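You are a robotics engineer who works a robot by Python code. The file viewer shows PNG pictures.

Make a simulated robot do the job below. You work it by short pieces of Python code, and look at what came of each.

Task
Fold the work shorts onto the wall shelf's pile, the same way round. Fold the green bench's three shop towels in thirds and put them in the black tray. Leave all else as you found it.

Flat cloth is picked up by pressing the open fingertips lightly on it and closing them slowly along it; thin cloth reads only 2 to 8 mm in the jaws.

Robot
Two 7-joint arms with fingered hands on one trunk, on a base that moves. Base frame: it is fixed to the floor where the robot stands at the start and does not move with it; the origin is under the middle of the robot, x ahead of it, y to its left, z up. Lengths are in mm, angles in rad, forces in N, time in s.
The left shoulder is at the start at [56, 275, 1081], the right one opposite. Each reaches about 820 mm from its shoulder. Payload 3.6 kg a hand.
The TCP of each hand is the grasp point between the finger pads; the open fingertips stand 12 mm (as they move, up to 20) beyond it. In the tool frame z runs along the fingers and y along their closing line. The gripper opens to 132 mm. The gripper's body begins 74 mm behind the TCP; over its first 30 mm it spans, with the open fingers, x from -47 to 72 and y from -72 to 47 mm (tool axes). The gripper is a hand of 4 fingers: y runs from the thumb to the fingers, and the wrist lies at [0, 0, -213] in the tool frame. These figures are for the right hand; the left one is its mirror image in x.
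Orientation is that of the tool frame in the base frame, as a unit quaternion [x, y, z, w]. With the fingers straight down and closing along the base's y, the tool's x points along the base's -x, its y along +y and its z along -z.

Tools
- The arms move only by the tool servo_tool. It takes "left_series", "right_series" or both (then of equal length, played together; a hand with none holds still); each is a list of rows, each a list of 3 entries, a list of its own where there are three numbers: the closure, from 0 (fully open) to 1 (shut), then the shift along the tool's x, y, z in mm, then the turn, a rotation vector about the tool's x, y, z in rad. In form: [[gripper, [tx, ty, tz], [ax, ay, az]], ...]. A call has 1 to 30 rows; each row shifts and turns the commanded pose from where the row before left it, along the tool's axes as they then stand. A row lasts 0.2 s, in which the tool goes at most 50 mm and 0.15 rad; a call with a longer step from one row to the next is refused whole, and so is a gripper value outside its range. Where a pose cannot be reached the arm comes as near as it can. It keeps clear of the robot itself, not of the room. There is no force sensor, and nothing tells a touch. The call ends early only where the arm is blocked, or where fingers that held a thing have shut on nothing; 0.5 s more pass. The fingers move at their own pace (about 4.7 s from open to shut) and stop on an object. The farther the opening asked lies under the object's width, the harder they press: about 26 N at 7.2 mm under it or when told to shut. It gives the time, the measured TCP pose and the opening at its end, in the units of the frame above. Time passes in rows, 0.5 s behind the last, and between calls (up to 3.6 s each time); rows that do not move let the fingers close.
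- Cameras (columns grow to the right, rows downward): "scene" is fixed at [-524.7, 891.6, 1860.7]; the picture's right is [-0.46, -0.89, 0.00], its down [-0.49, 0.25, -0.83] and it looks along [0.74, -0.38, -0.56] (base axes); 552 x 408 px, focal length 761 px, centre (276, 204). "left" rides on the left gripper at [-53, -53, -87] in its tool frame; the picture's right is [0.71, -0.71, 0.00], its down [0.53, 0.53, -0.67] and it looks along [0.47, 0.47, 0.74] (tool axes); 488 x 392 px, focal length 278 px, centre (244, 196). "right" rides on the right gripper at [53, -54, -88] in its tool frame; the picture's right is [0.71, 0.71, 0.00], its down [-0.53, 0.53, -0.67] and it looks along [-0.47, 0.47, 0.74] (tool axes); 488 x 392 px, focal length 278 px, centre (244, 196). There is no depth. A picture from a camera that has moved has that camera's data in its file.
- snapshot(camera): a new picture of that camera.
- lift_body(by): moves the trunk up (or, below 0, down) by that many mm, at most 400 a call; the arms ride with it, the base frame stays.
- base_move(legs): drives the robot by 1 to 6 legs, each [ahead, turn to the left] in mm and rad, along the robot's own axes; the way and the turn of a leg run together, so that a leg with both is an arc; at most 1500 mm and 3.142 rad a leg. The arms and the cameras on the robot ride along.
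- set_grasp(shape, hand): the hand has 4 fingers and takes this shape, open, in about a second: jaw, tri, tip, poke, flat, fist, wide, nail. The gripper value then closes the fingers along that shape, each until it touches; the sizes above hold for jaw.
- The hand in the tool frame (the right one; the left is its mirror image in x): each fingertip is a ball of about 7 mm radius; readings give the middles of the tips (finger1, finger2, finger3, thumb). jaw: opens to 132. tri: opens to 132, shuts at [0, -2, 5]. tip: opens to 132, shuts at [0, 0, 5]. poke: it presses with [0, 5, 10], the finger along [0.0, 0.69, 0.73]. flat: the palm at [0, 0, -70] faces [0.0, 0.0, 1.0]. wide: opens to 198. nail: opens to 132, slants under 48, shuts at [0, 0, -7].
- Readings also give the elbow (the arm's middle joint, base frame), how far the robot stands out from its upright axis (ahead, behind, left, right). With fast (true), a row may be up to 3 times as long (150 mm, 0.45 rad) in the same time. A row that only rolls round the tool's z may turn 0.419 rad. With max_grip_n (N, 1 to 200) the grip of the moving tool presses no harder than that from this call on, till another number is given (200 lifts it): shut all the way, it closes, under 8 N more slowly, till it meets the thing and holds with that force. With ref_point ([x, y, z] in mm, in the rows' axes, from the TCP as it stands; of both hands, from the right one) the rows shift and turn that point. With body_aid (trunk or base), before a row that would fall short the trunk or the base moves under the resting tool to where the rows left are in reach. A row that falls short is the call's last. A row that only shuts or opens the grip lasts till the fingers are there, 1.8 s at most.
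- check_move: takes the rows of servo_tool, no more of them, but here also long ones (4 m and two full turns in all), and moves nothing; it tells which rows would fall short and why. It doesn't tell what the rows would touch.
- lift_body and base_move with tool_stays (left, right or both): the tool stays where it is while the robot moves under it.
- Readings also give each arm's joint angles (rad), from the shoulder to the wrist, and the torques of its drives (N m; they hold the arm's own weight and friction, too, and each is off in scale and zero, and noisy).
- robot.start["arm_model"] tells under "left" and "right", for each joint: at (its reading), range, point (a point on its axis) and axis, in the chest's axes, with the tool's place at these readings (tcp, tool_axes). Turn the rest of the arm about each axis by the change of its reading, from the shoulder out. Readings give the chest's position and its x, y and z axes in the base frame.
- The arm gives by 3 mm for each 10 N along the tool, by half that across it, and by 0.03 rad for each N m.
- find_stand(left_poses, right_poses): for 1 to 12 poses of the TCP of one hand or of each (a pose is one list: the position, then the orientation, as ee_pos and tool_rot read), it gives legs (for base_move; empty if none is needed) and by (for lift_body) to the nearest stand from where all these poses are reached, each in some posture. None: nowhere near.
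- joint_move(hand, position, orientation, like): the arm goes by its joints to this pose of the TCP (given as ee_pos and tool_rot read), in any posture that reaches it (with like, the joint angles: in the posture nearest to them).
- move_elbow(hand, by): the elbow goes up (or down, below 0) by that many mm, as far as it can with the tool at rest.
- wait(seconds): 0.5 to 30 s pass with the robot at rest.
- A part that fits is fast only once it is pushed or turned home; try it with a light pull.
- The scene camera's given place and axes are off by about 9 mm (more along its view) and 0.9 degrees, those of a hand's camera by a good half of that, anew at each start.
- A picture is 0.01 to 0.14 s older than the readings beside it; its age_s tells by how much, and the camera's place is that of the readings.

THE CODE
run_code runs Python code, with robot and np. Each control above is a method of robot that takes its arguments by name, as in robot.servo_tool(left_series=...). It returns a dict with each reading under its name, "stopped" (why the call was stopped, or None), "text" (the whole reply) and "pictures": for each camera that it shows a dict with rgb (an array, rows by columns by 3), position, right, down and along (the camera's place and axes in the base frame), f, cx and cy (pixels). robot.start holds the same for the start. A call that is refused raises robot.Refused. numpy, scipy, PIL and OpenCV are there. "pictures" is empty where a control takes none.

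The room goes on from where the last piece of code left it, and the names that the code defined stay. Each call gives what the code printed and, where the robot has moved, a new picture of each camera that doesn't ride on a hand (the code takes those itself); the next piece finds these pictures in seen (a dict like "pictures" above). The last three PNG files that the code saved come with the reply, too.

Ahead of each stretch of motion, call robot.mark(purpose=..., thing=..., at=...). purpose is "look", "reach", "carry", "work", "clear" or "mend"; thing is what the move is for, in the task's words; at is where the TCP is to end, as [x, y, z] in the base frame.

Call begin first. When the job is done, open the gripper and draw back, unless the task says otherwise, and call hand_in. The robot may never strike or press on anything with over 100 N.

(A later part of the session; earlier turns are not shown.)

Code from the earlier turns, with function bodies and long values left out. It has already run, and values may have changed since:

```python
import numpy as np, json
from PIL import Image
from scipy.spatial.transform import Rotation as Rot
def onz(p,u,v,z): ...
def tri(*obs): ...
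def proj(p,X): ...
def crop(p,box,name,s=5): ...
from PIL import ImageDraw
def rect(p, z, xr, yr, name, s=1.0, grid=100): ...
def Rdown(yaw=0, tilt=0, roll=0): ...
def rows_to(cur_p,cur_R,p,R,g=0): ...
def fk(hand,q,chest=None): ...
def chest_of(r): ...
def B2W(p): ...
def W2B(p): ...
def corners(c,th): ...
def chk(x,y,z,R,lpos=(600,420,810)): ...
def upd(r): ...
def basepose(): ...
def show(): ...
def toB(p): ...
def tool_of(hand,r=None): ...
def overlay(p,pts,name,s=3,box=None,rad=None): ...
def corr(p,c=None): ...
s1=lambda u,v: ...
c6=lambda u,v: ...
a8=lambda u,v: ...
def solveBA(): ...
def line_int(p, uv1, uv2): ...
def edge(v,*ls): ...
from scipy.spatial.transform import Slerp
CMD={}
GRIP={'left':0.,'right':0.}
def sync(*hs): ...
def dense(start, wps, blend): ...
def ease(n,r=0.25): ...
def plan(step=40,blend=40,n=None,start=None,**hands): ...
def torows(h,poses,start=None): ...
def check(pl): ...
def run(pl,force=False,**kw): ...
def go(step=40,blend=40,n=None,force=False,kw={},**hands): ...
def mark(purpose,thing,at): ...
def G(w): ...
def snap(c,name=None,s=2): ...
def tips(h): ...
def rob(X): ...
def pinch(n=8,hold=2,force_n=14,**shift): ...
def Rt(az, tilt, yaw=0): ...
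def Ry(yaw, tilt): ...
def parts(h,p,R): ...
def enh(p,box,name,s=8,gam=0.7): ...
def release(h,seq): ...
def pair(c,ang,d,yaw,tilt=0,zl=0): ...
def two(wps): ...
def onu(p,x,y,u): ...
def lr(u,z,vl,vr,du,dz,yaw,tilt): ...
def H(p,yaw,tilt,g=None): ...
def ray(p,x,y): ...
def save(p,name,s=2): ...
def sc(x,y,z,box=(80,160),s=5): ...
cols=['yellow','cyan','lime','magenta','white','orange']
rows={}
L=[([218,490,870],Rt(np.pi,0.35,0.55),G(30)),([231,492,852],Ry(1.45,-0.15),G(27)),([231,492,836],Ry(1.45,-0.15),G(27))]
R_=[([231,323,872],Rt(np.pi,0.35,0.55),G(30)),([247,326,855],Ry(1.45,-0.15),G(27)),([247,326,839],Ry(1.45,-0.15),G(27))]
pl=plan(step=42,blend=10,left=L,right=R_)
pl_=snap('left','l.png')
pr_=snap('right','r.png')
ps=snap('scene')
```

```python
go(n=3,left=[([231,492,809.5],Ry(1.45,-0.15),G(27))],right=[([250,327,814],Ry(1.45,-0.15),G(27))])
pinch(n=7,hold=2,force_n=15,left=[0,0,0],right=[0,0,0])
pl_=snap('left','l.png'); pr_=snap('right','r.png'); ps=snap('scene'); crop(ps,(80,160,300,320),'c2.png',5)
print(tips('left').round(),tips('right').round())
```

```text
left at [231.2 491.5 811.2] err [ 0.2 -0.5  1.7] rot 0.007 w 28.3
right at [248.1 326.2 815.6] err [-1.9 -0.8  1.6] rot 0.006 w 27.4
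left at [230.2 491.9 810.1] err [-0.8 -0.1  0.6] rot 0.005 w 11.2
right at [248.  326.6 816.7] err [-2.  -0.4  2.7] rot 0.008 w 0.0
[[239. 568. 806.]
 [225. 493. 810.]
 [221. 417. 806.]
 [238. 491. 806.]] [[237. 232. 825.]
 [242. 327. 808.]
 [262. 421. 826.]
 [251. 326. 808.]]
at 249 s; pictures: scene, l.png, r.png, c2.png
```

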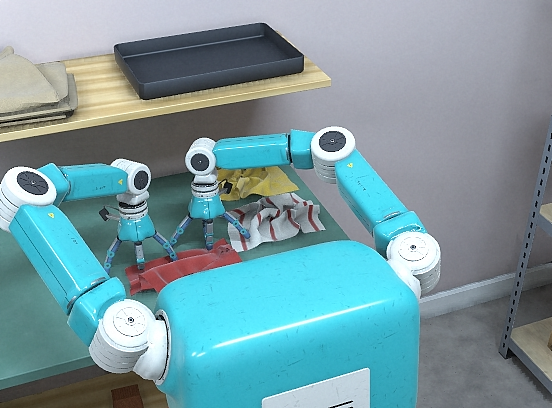

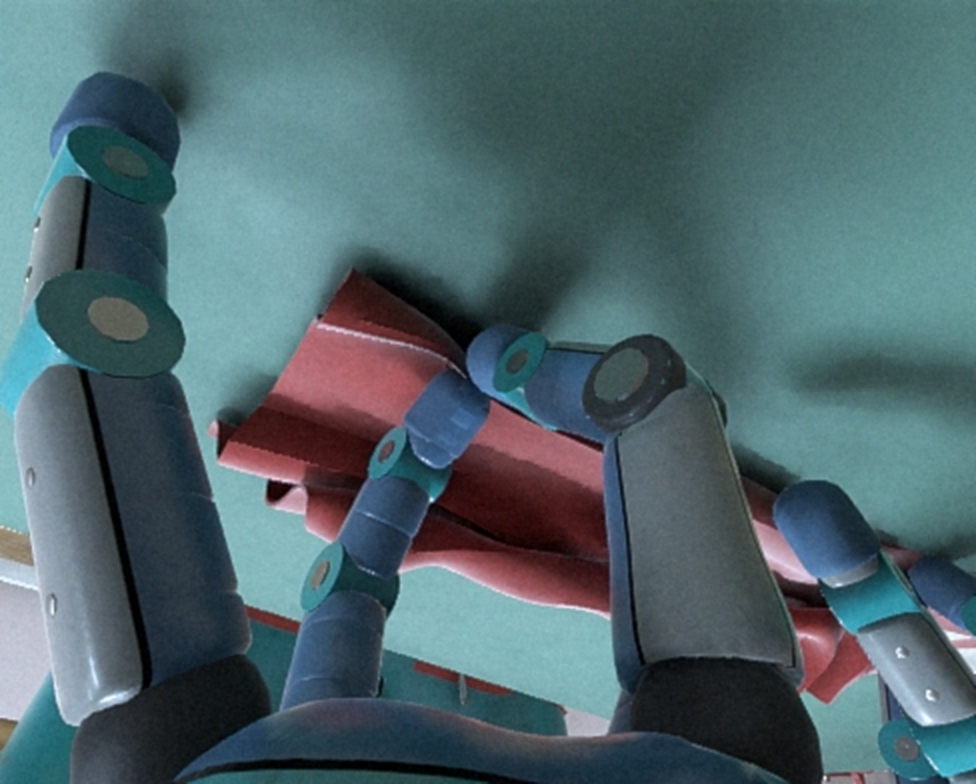

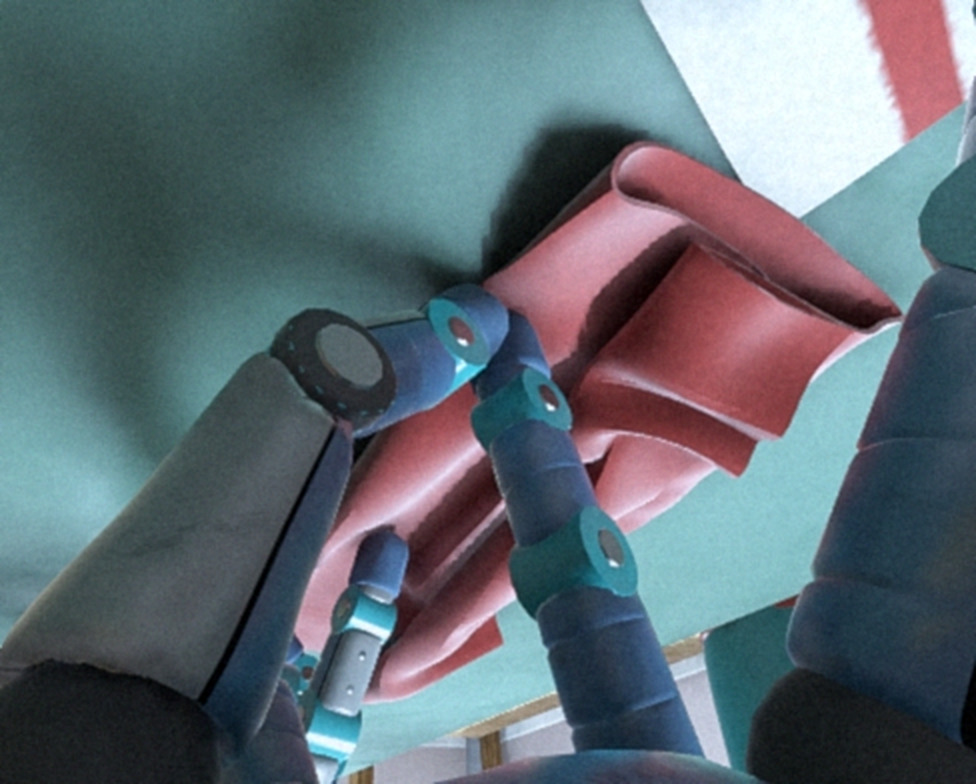

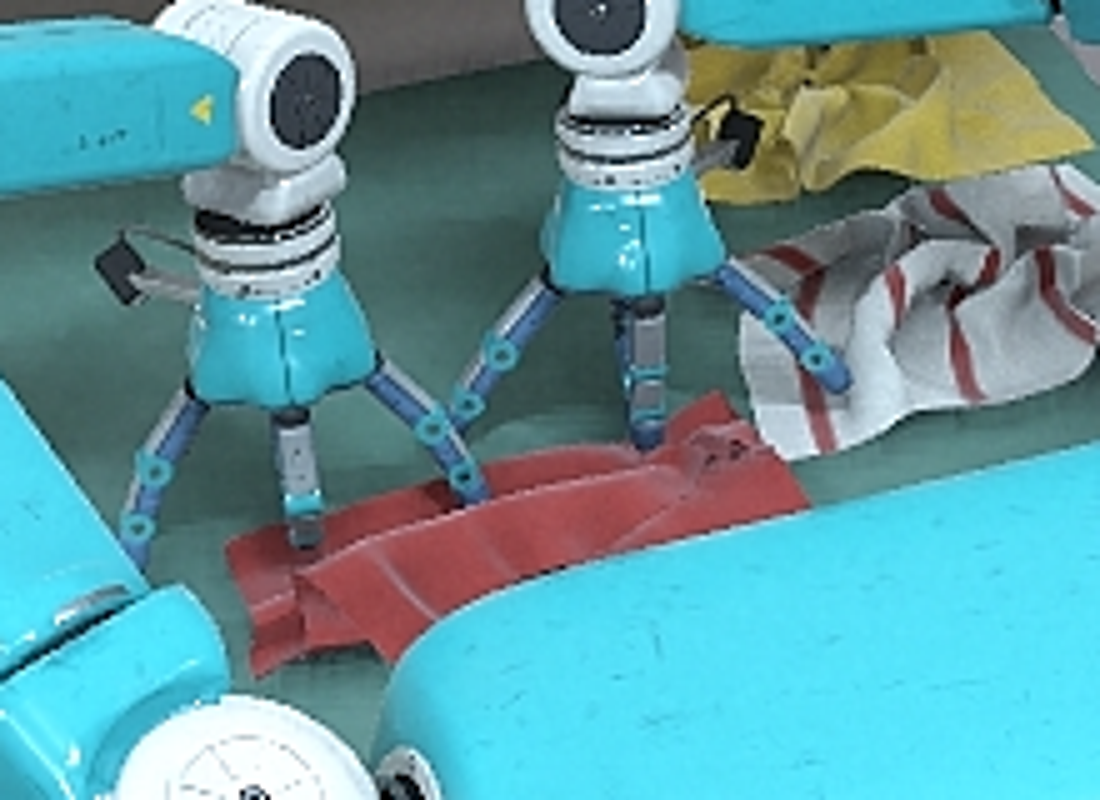

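```python
mark('mend','red shop towel',[246,322,836])
pl=dict(left=[(np.array([231,492,809.5])+np.array([2,0,24])*f,Ry(1.45,-0.15),1.0) for f in (0.1,0.3,0.55,0.8,1,1)],
 right=[(np.array(p,float),Ry(1.45,-0.15),G(w)) for p,w in [((250,327,820),8),((250,327,828),18),((250,326,834),28),((250,325,838),30),((250,324,840),30),((250,324,840),30)]])
run(pl)
pl_=snap('left','l.png'); pr_=snap('right','r.png'); ps=snap('scene'); crop(ps,(80,160,300,320),'c2.png',5)
```

```text
left at [232.4 491.9 834.1] err [-0.6 -0.1  0.6] rot 0.003 w 11.2
right at [247.1 323.4 839.3] err [-2.9 -0.6 -0.7] rot 0.01 w 27.7
at 251 s; pictures: scene, l.png, r.png, c2.png
```

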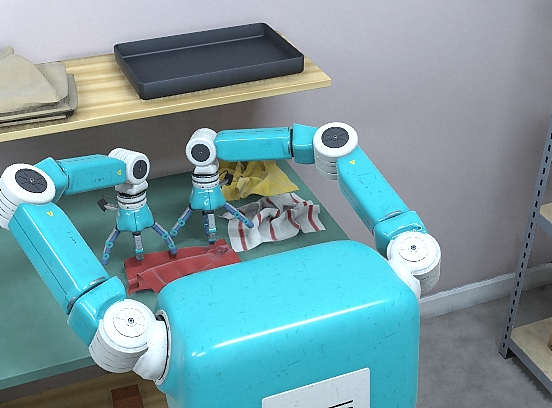

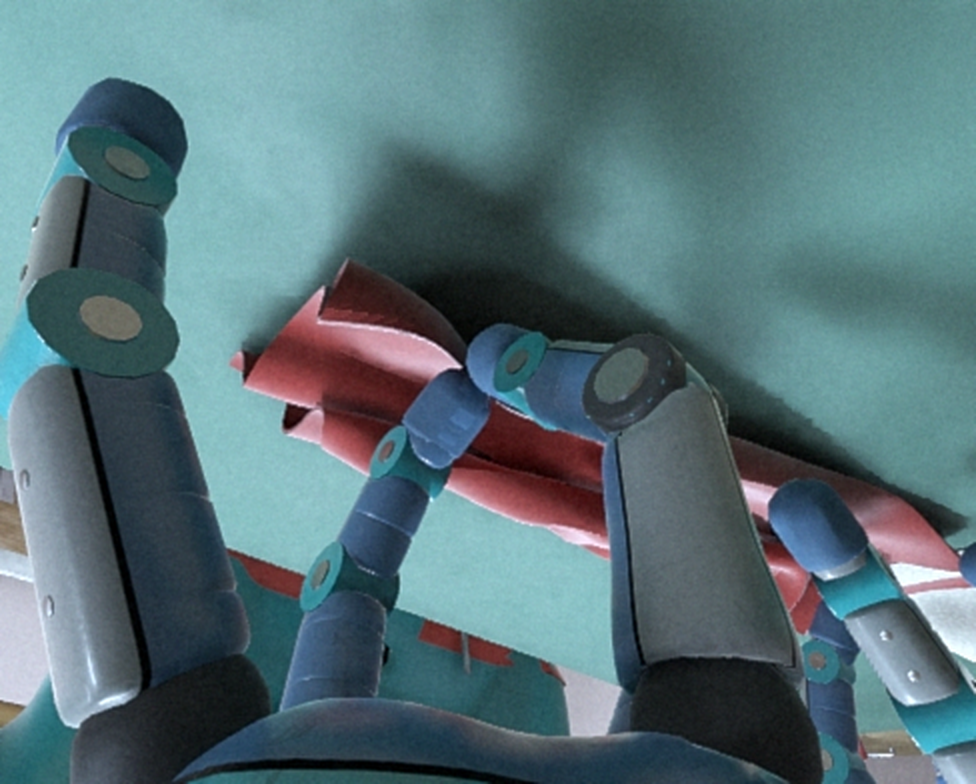

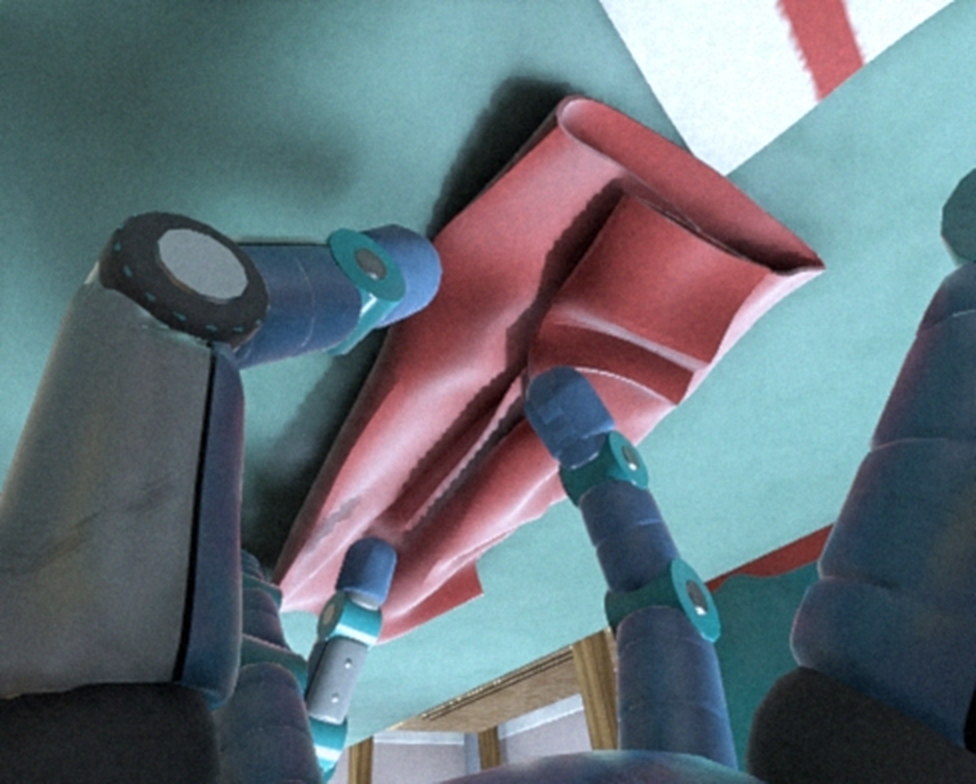

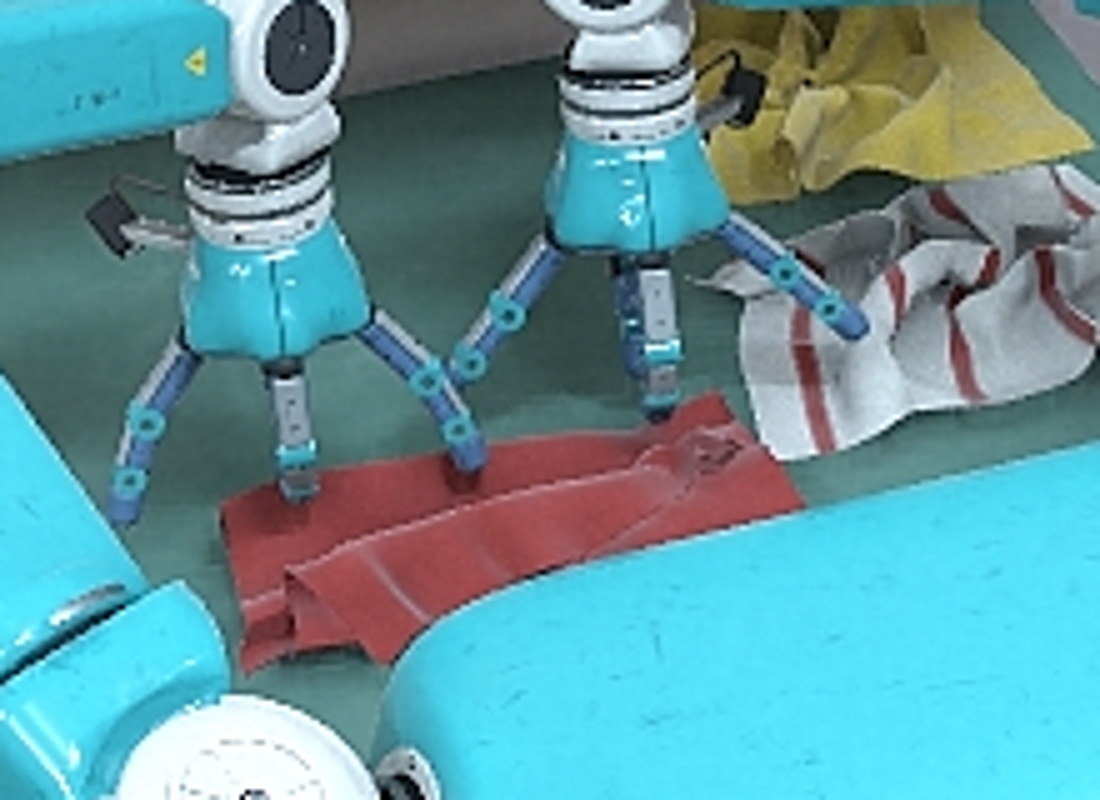

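```python
mark('work','red shop towel',[228,488,888])
go(step=22,left=[([228,488,888],Ry(1.45,0.15),1.0)],right=[([252,322,848],Ry(1.45,-0.3),G(34))])
pl_=snap('left','l.png'); pr_=snap('right','r.png'); ps=snap('scene'); crop(ps,(80,160,300,320),'c2.png',5)
```

```text
left at [227.  488.  888.9] err [-1.   0.   0.9] rot 0.004 w 11.2
right at [249.  320.6 847. ] err [-3.  -1.4 -1. ] rot 0.007 w 31.4
at 253 s; pictures: scene, l.png, r.png, c2.png
```

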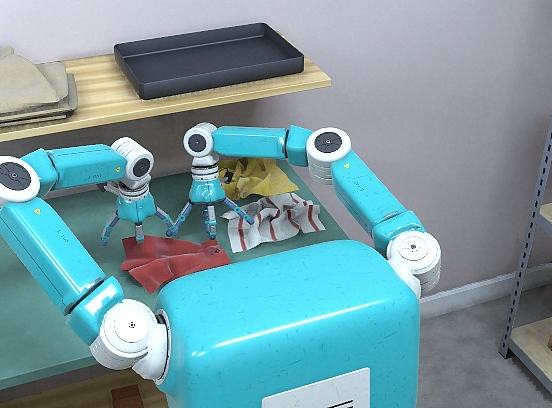

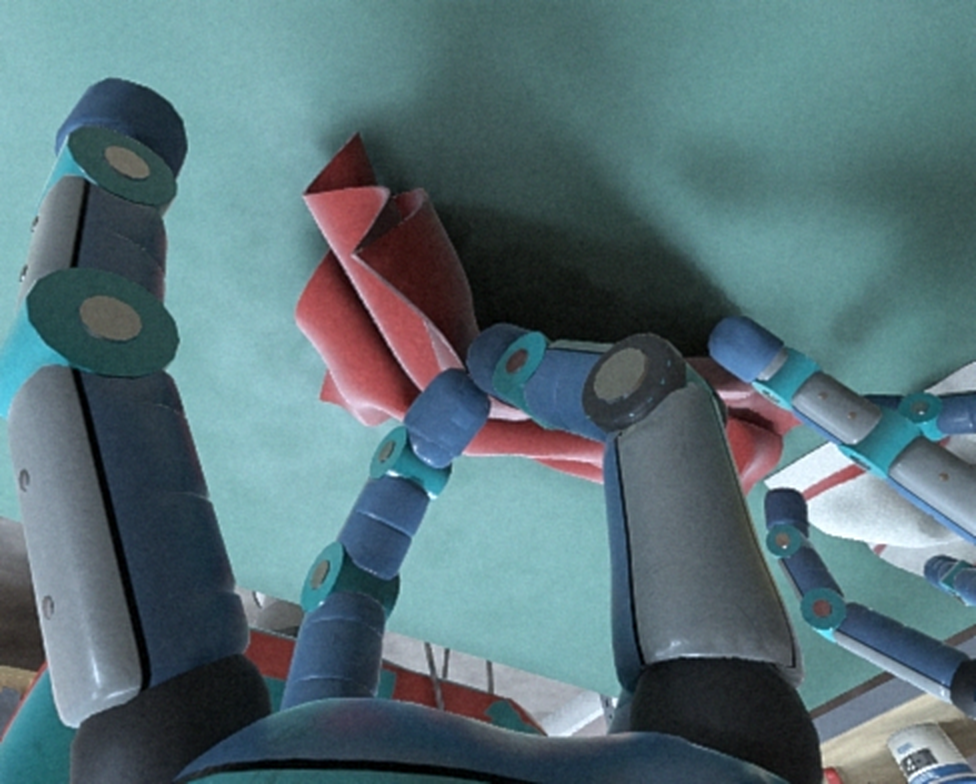

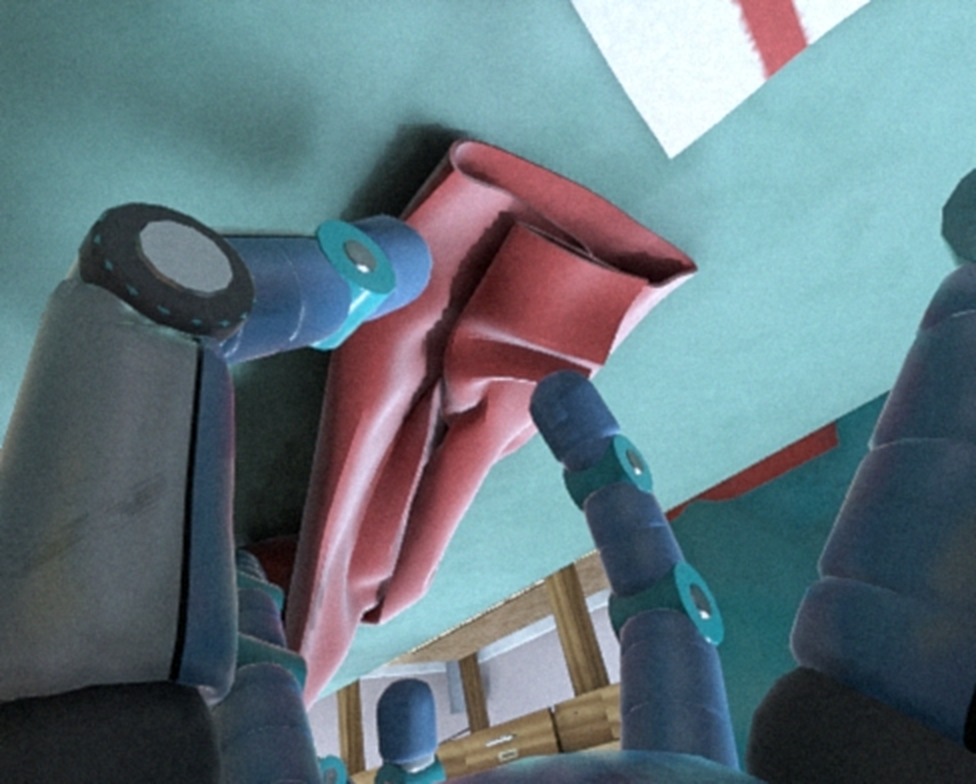

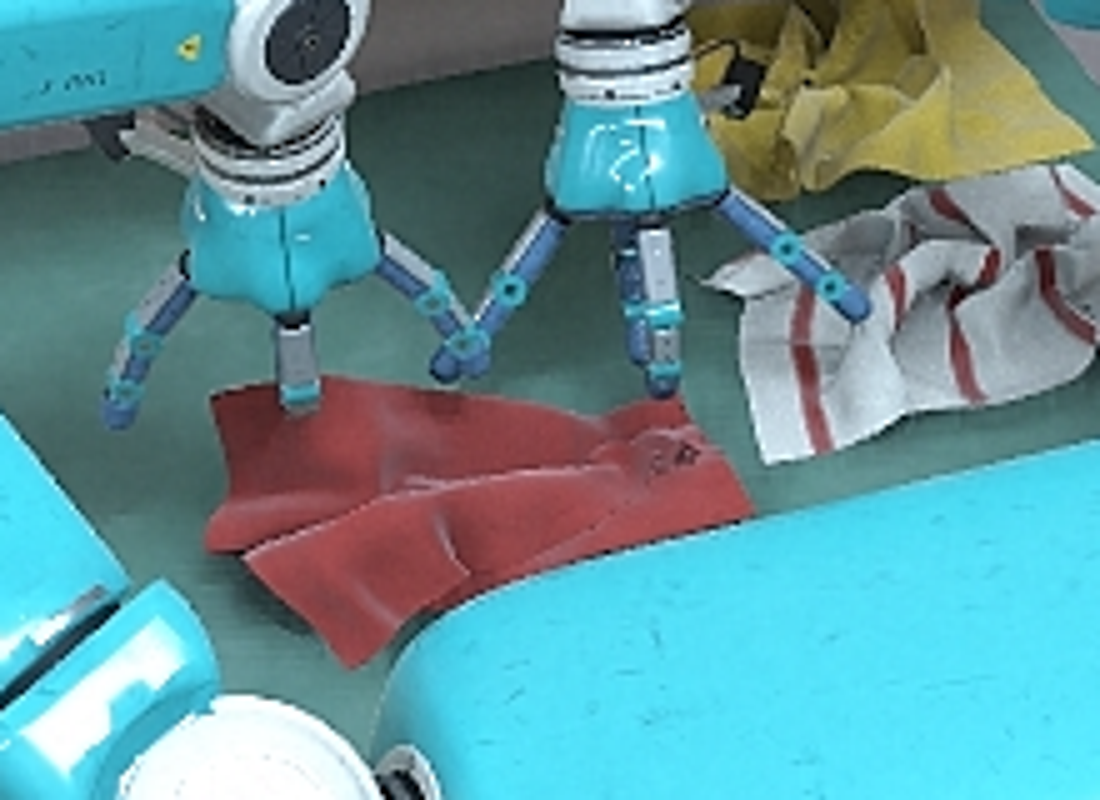

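```python
im=Image.fromarray(pr_['rgb']).resize((976,784),Image.LANCZOS); d=ImageDraw.Draw(im)
for c,(x,y) in zip(cols,[(682,398),(640,403),(600,419),(560,409),(510,400),(460,392)]):
    for z in range(800,880,10):
        X=onz(ps,80+x/5,160+y/5,z); a,b=proj(pr_,X); a*=2;b*=2
        d.ellipse([a-2,b-2,a+2,b+2],fill=c); d.text((a+4,b-4),'%d,%d,%d'%(X[0],X[1],z),fill=c)
im.crop((200,80,720,700)).resize((936,1116),Image.LANCZOS).save('a.png')
rect(pr_,804,(140,300),(270,470),'b.png',4.5,20)
print(pr_['position'])
```

```text
[311.30216544 267.41145322 910.71723708]
at 253 s; pictures: a.png, b.png
```

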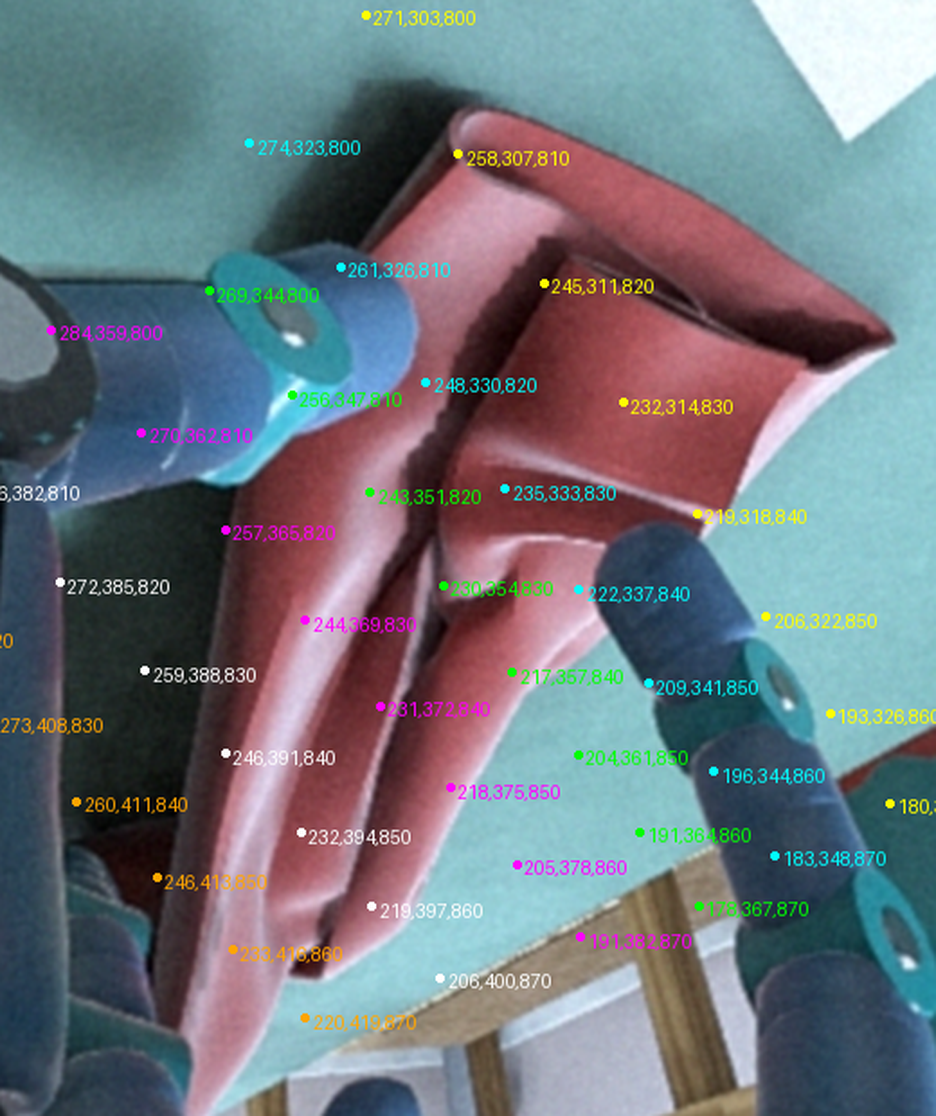

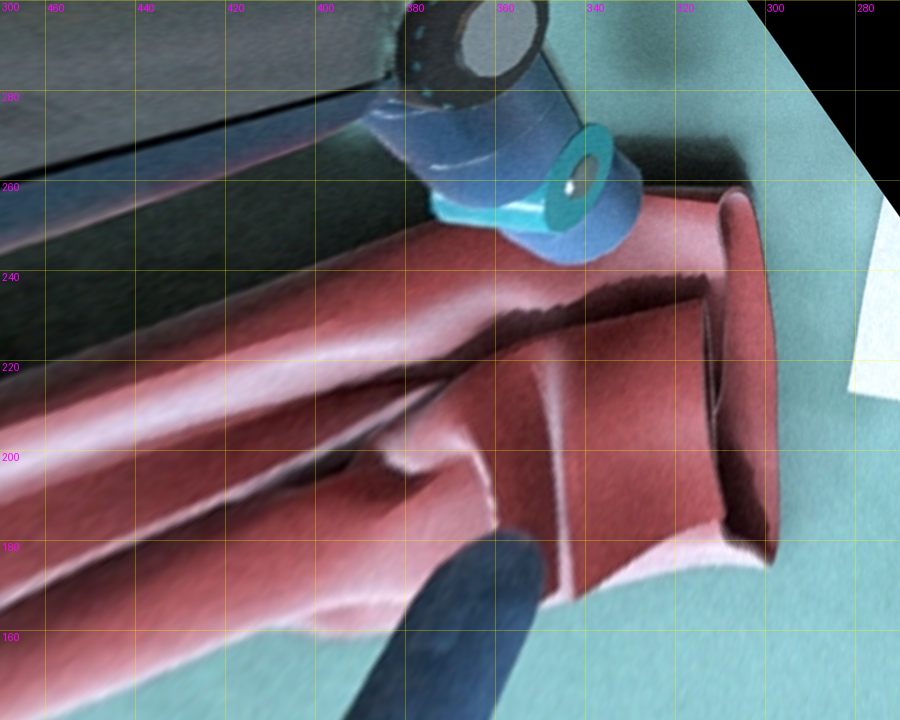

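```python
Rr=Ry(1.45,-0.33)
mark('reach','red shop towel',[247,362,818])
go(step=20,blend=10,right=[([258,362,850],Rr,G(25)),([256,362,823],Rr,G(25))])
pr_=snap('right','r0.png')
pinch(n=6,hold=2,force_n=15,right=[-9,0,-5])
pl_=snap('left'); pr_=snap('right','r.png'); ps=snap('scene'); crop(ps,(80,160,300,320),'c2.png',5)
print(tips('right').round())
```

```text
right at [253.  360.8 822.4] err [-3.  -1.2 -0.6] rot 0.009 w 24.4
right at [244.2 360.9 817.2] err [-2.8 -1.1 -0.8] rot 0.009 w 10.4
[[234. 283. 814.]
 [239. 362. 818.]
 [252. 436. 813.]
 [249. 360. 812.]]
at 256 s; pictures: scene, r0.png, r.png, c2.png
```

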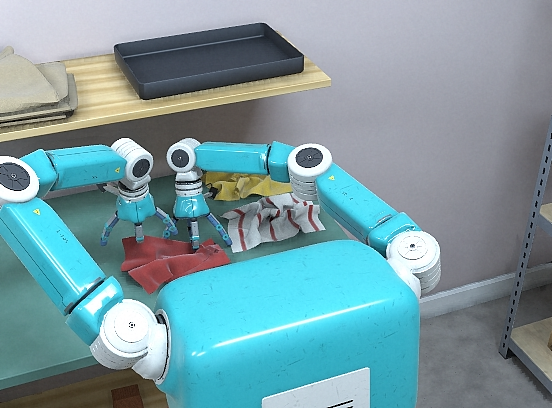

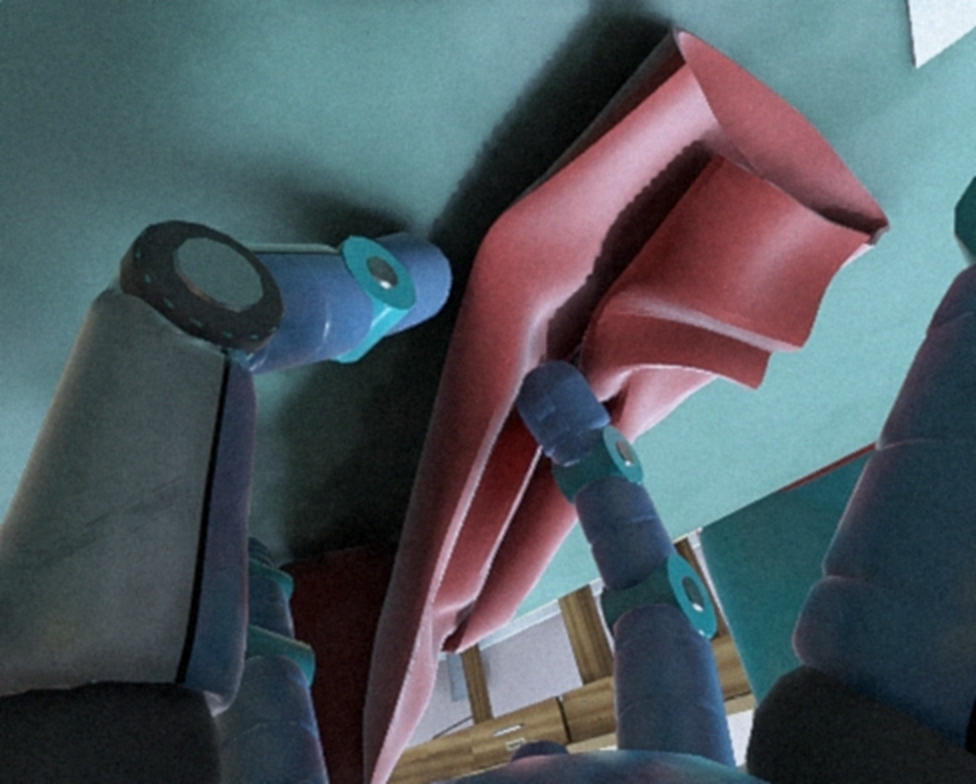

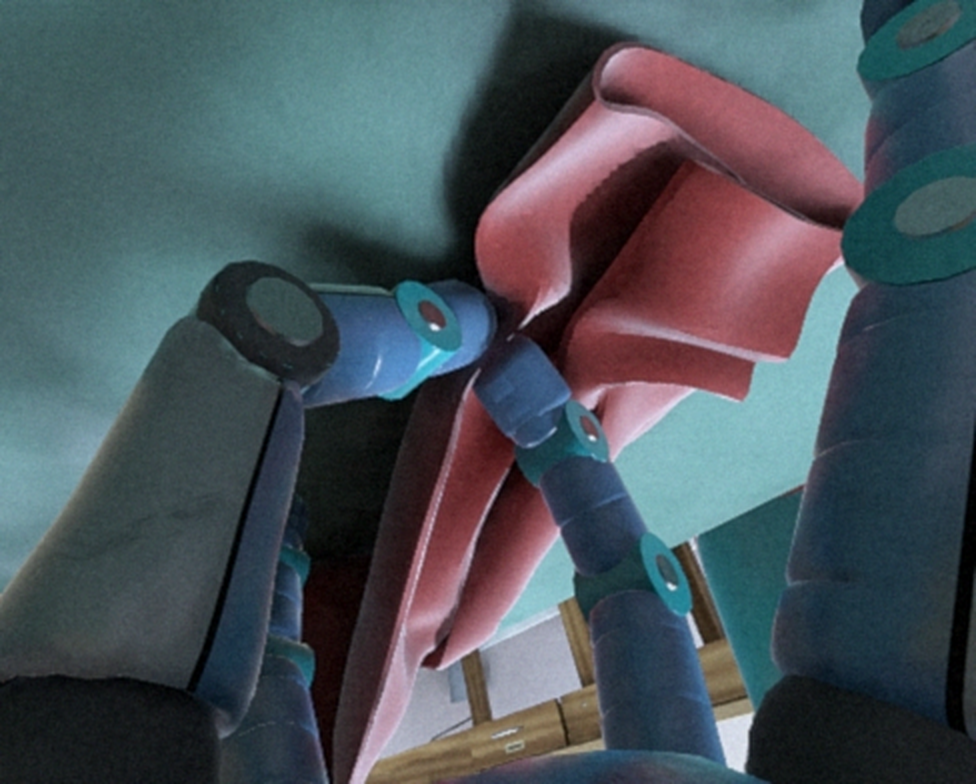

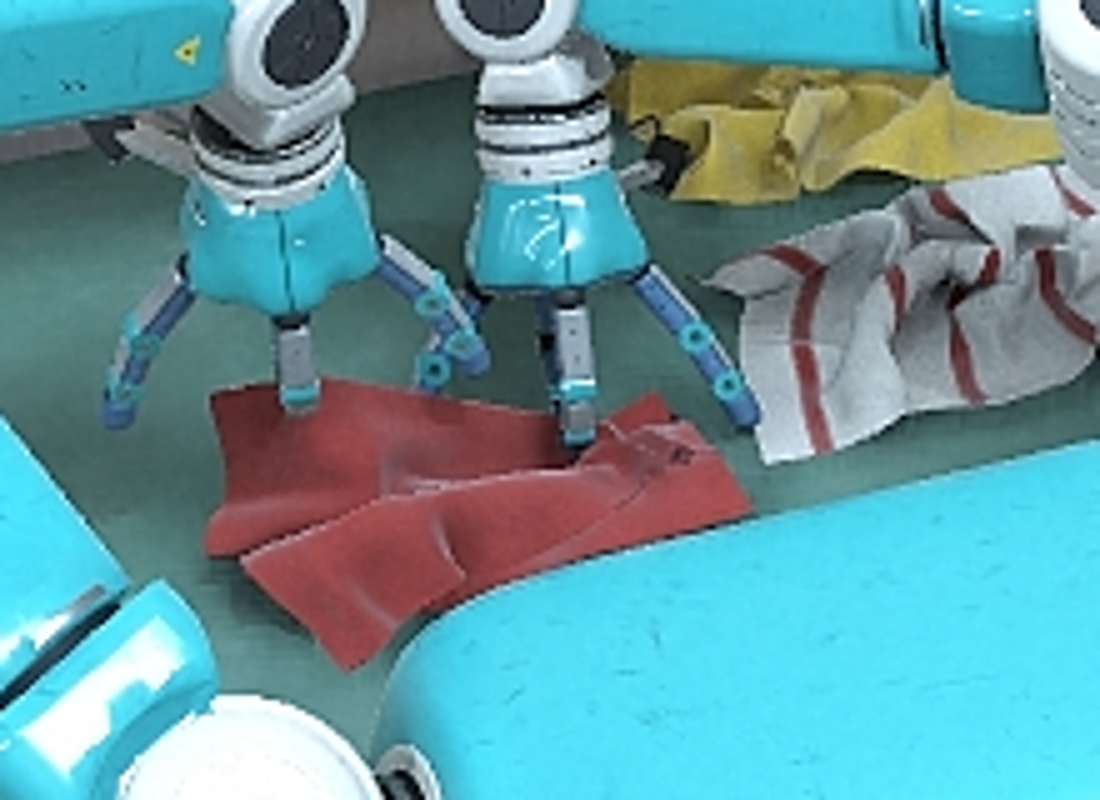

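```python
def T(p,tilt,yaw=1.35,g=None): return (np.array(p,float),Rt(0,tilt,yaw),g)
def shelf_gap(pl):
    m=1e9
    for h in pl:
        for p,R,g in pl[h]:
            for off,rad in (([0,0,-213],50),([0,0,-150],42),([0,0,-95],50),([(-1 if h=='left' else 1)*60,-60,-95],25)):
                w=p+R.apply(off); du=max(285-w[0],0); dz=max(1140-w[2],w[2]-1158,0); m=min(m,np.hypot(du,dz)-rad)
    return round(m)
L=[T((205,488,905),0.2,1.42),T((165,470,960),0.25),T((125,420,1040),0.3)]
R_=[T((222,345,866),-0.02,1.42),T((167,321,955),0.25),T((125,270,1040),0.3)]
pl=plan(step=34,blend=25,left=L,right=R_); print(len(pl['left']),check(pl),shelf_gap(pl))
print([round(np.linalg.norm(a[0]-b[0])) for a,b in zip(pl['left'],pl['right'])])
```

```text
12 every row is in reach 33
[147, 149, 152, 153, 151, 146, 141, 139, 142, 145, 148, 150]
at 256 s; pictures: scene
```

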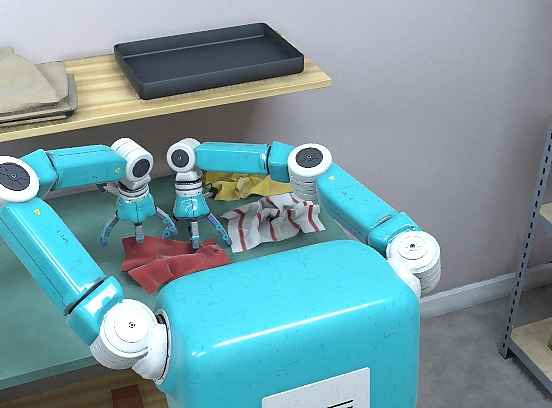

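```python
def plan2(wps,step=34,blend=25,n=None):
    # wps: (centre, left-minus-right vector, R_left, R_right, grip); keeps the spacing steady
    c0=(CMD['left'][0]+CMD['right'][0])/2; d0=CMD['left'][0]-CMD['right'][0]
    K=[(c0,d0,CMD['left'][1],CMD['right'][1],GRIP['left'],GRIP['right'])]
    for c,d,Rl,Rr,g in wps: K.append((np.array(c,float),np.array(d,float),Rl,Rr or Rl,K[-1][4] if g is None else g,K[-1][5] if g is None else g))
    X=[]
    for a,b in zip(K[:-1],K[1:]):
        Ln=max(np.linalg.norm(b[0]-a[0])+np.linalg.norm(b[1]-a[1])/2,(a[2].inv()*b[2]).magnitude()*310,(a[3].inv()*b[3]).magnitude()*310,1); m=int(Ln); s=np.arange(m)/m
        X.append(np.c_[a[0]+np.outer(s,b[0]-a[0]),a[1]+np.outer(s,b[1]-a[1]),np.linalg.norm(a[1])*(1-s)+np.linalg.norm(b[1])*s,
          Slerp([0,1],Rot.concatenate([a[2],b[2]]))(s).as_quat(),Slerp([0,1],Rot.concatenate([a[3],b[3]]))(s).as_quat(),a[4]+s*(b[4]-a[4]),a[5]+s*(b[5]-a[5])])
    b=K[-1]; X=np.vstack(X+[np.r_[b[0],b[1],np.linalg.norm(b[1]),b[2].as_quat(),b[3].as_quat(),b[4],b[5]][None]])
    for i in range(1,len(X)):
        for sl in (slice(7,11),slice(11,15)):
            if X[i,sl]@X[i-1,sl]<0: X[i,sl]*=-1
    N=len(X); Y=np.array([X[i-min(blend,i,N-1-i):i+min(blend,i,N-1-i)+1].mean(0) for i in range(N)])
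    if n is None:
        n=1
        while np.diff(np.r_[0,ease(n)]).max()*N>step: n+=1
    out={'left':[],'right':[]}
    for f in ease(n):
        y=Y[int(round(f*(N-1)))]; d=y[3:6]/np.linalg.norm(y[3:6])*y[6]
        out['left'].append((y[:3]+d/2,Rot.from_quat(y[7:11]),float(np.clip(y[15],0,1)))); out['right'].append((y[:3]-d/2,Rot.from_quat(y[11:15]),float(np.clip(y[16],0,1))))
    return out
def handpts(h,p,R,g):
    P=[];rad=[]
    shut=g>0.95
    for s in (-1,1):
        for a,b in ([((38,0,-82),(70,0,-30)),((70,0,-30),(76,0,3))] if shut else [((38,0,-82),(95,0,-9))]):
            for t in np.linspace(0,1,8): q=np.array(a)*(1-t)+np.array(b)*t; P.append(q*[s,1,1]); rad.append(9)
        w=max((1-g)*132,0)/2+6
        for a,b in [((0,35,-82),(0,w+32,-32)),((0,w+32,-32),(0,w,4))]:
            for t in np.linspace(0,1,6): q=np.array(a)*(1-t)+np.array(b)*t; P.append(q*[1,s,1]); rad.append(9)
    for z,r_ in ((-105,46),(-150,38),(-213,48)): P.append([0,0,z]); rad.append(r_)
    P.append([(-1 if h=='left' else 1)*58,-58,-95]); rad.append(22)
    return p+R.apply(np.array(P,float)),np.array(rad)
def hand_gap(pl):
    o=[]
    for a,b in zip(pl['left'],pl['right']):
        A,ra=handpts('left',*a);B,rb=handpts('right',*b)
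        o.append(int((np.linalg.norm(A[:,None]-B[None],axis=2)-ra[:,None]-rb[None]).min()))
    return o
W=[((210,418,890),(-18,143,35),Rt(0,0.2,1.35),Rt(0,0.0,1.35),None),((165,395,960),(0,149,0),Rt(0,0.25,1.3),None,None),((125,345,1040),(0,149,0),Rt(0,0.3,1.3),None,None)]
pl=plan2(W); print(len(pl['left']),check(pl),shelf_gap(pl),hand_gap(pl))
```

```text
12 every row is in reach 32 [32, 32, 30, 30, 28, 24, 22, 22, 21, 21, 21, 21]
at 256 s; pictures: scene
```

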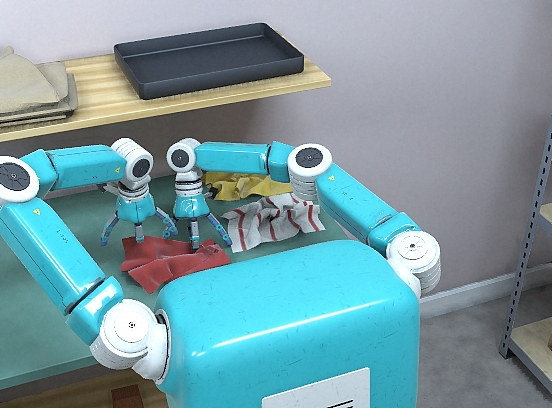

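```python
mark('carry','red shop towel',[125,345,1040])
run(pl)
pl_=snap('left','l.png'); pr_=snap('right','r.png'); ps=snap('scene'); crop(ps,(100,110,320,290),'c2.png',5)
```

```text
left at [ 124.4  419.9 1040.9] err [-0.6  0.4  0.9] rot 0.002 w 11.2
right at [ 123.   269.5 1039.8] err [-2.  -1.  -0.2] rot 0.008 w 10.6
at 260 s; pictures: scene, l.png, r.png, c2.png
```

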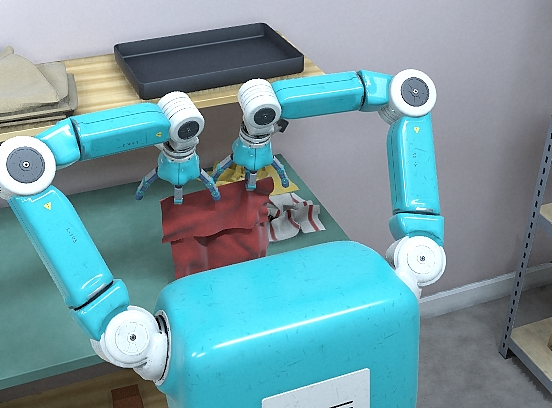

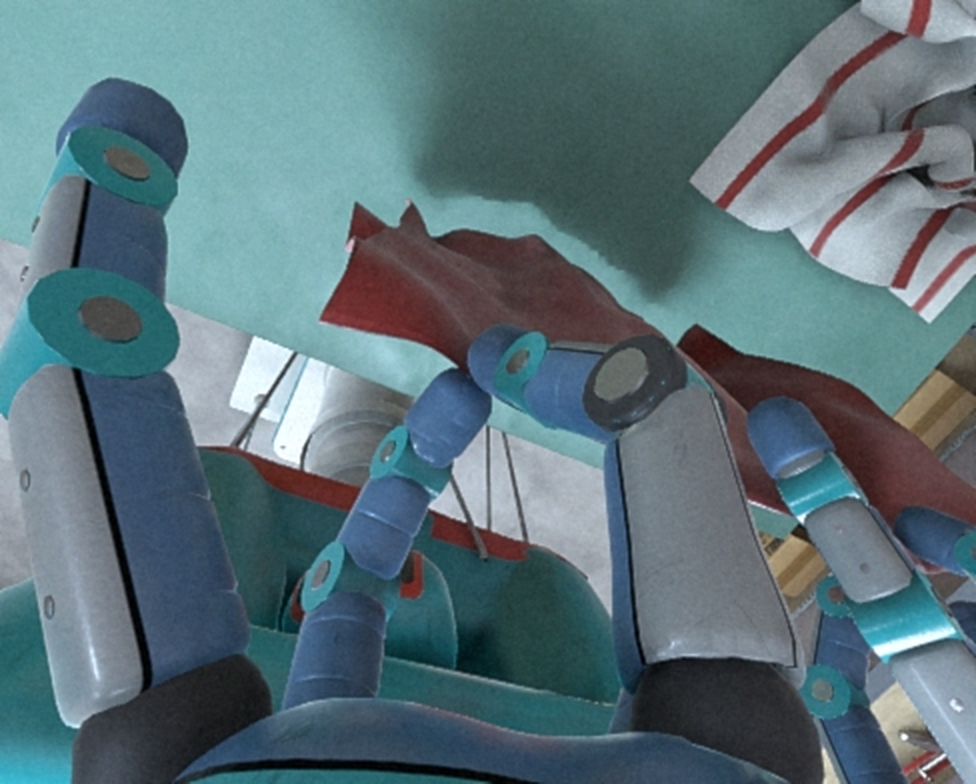

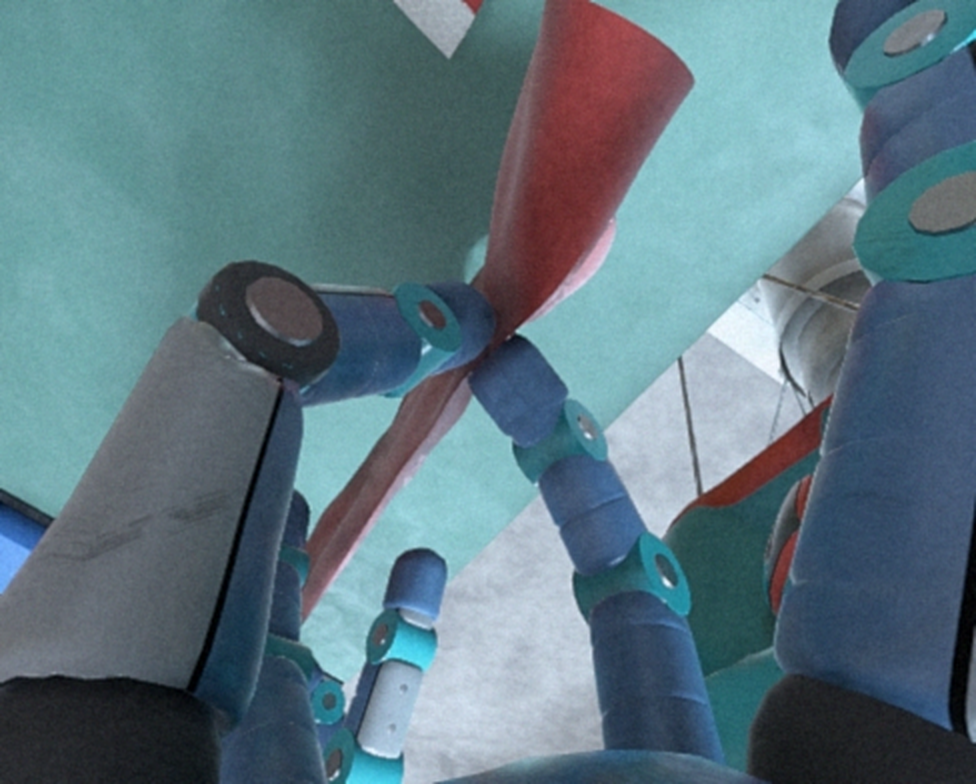

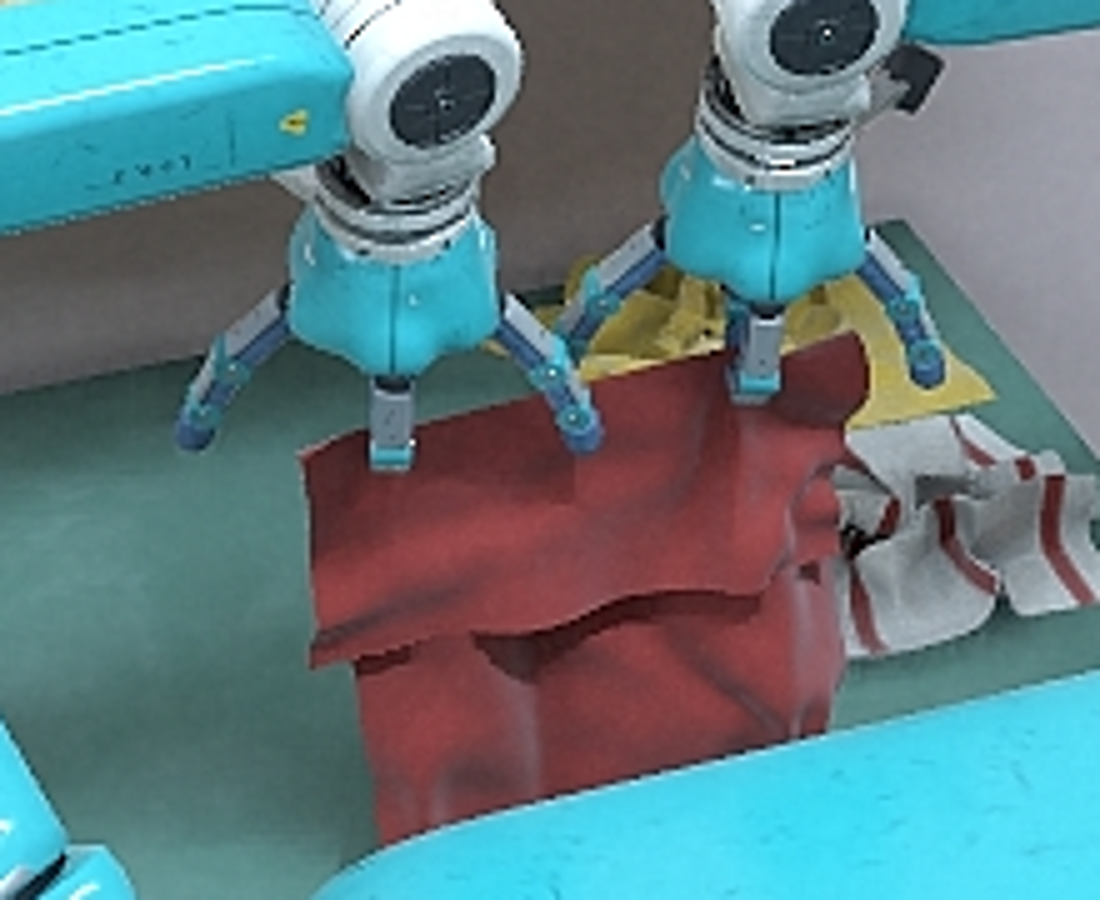

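```python
for n_,x,y in [('top L',300,455),('C bl',311,667),('C mid',560,618),('C br',775,585),('top R',858,333),('B left low',378,840),('B right low',830,730)]:
    print(n_,[onu(ps,100+x/5,110+y/5,u).round() for u in (105,125)])
print('topL',tri((ps,100+300/5,110+455/5),(pl_,320/2,321/2)))
print('topR',tri((ps,100+858/5,110+333/5),(pr_,694/2,80/2)))
for z in (815,830,845): print(z,onz(pl_,410/2,200/2,z).round(),onz(pl_,356/2,202/2,z).round(),onz(pl_,540/2,236/2,z).round())
print(pl_['position'].round())
show()
```

```text
top L [array([ 105.,  461., 1050.]), array([ 125.,  457., 1037.])]
C bl [array([105., 465., 949.]), array([125., 461., 934.])]
C mid [array([105., 360., 945.]), array([125., 354., 930.])]
C br [array([105., 266., 937.]), array([125., 259., 922.])]
top R [array([ 105.,  228., 1053.]), array([ 125.,  221., 1040.])]
B left low [array([105., 444., 853.]), array([125., 440., 836.])]
B right low [array([105., 242., 854.]), array([125., 234., 837.])]
topL (array([ 123.8,  455.9, 1037.5]), [0.8, 0.8])
topR (array([ 123.6,  218.5, 1040.4]), [2.5, 2.5])
815 [128. 433. 815.] [114. 460. 815.] [144. 356. 815.]
830 [130. 434. 830.] [116. 460. 830.] [145. 360. 830.]
845 [132. 435. 845.] [118. 459. 845.] [146. 365. 845.]
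[ 166.  456. 1148.]
t 259.2 base [-2.45253e+02  3.26826e+02 -6.00000e-03] chest [-210.  323.  961.] travel [-238.0, 438.0]
left [ 124.4  419.9 1040.9] w 11.2 q [2.656, 1.009, -1.644, 1.946, -0.932, 1.45, 1.126] sh [-174.  594.  994.] elb [ -14.  699. 1241.] wr [  61.  420. 1246.]
right [ 123.   269.5 1039.8] w 10.6 q [2.503, 0.855, -1.428, 1.841, 2.129, -1.553, -1.36] sh [-176.   50.  992.] elb [  24.  -17. 1223.] wr [  61.  269. 1245.]
at 260 s; pictures: none, as the robot has not moved
```

```python
mark('carry','red shop towel',[125,345,1425])
r=upd(robot.lift_body(by=385)); print(r['stopped']); sync(); show()
pl_=snap('left','l.png'); pr_=snap('right','r.png')
```

```text
None
t 265.8 base [-2.45253e+02  3.26826e+02 -6.00000e-03] chest [-241.  323. 1346.] travel [-623.0, 53.0]
left [ 125.   419.8 1424.8] w 10.9 q [2.147, 0.916, -1.239, 1.861, -1.145, 1.682, 1.192] sh [-203.  596. 1377.] elb [  19.  699. 1572.] wr [  60.  419. 1629.]
right [ 123.8  269.  1423.7] w 10.6 q [1.937, 0.649, -0.909, 1.752, 1.803, -1.936, -1.281] sh [-205.   48. 1373.] elb [  70.    2. 1517.] wr [  60.  269. 1629.]
at 266 s; pictures: scene, l.png, r.png
```

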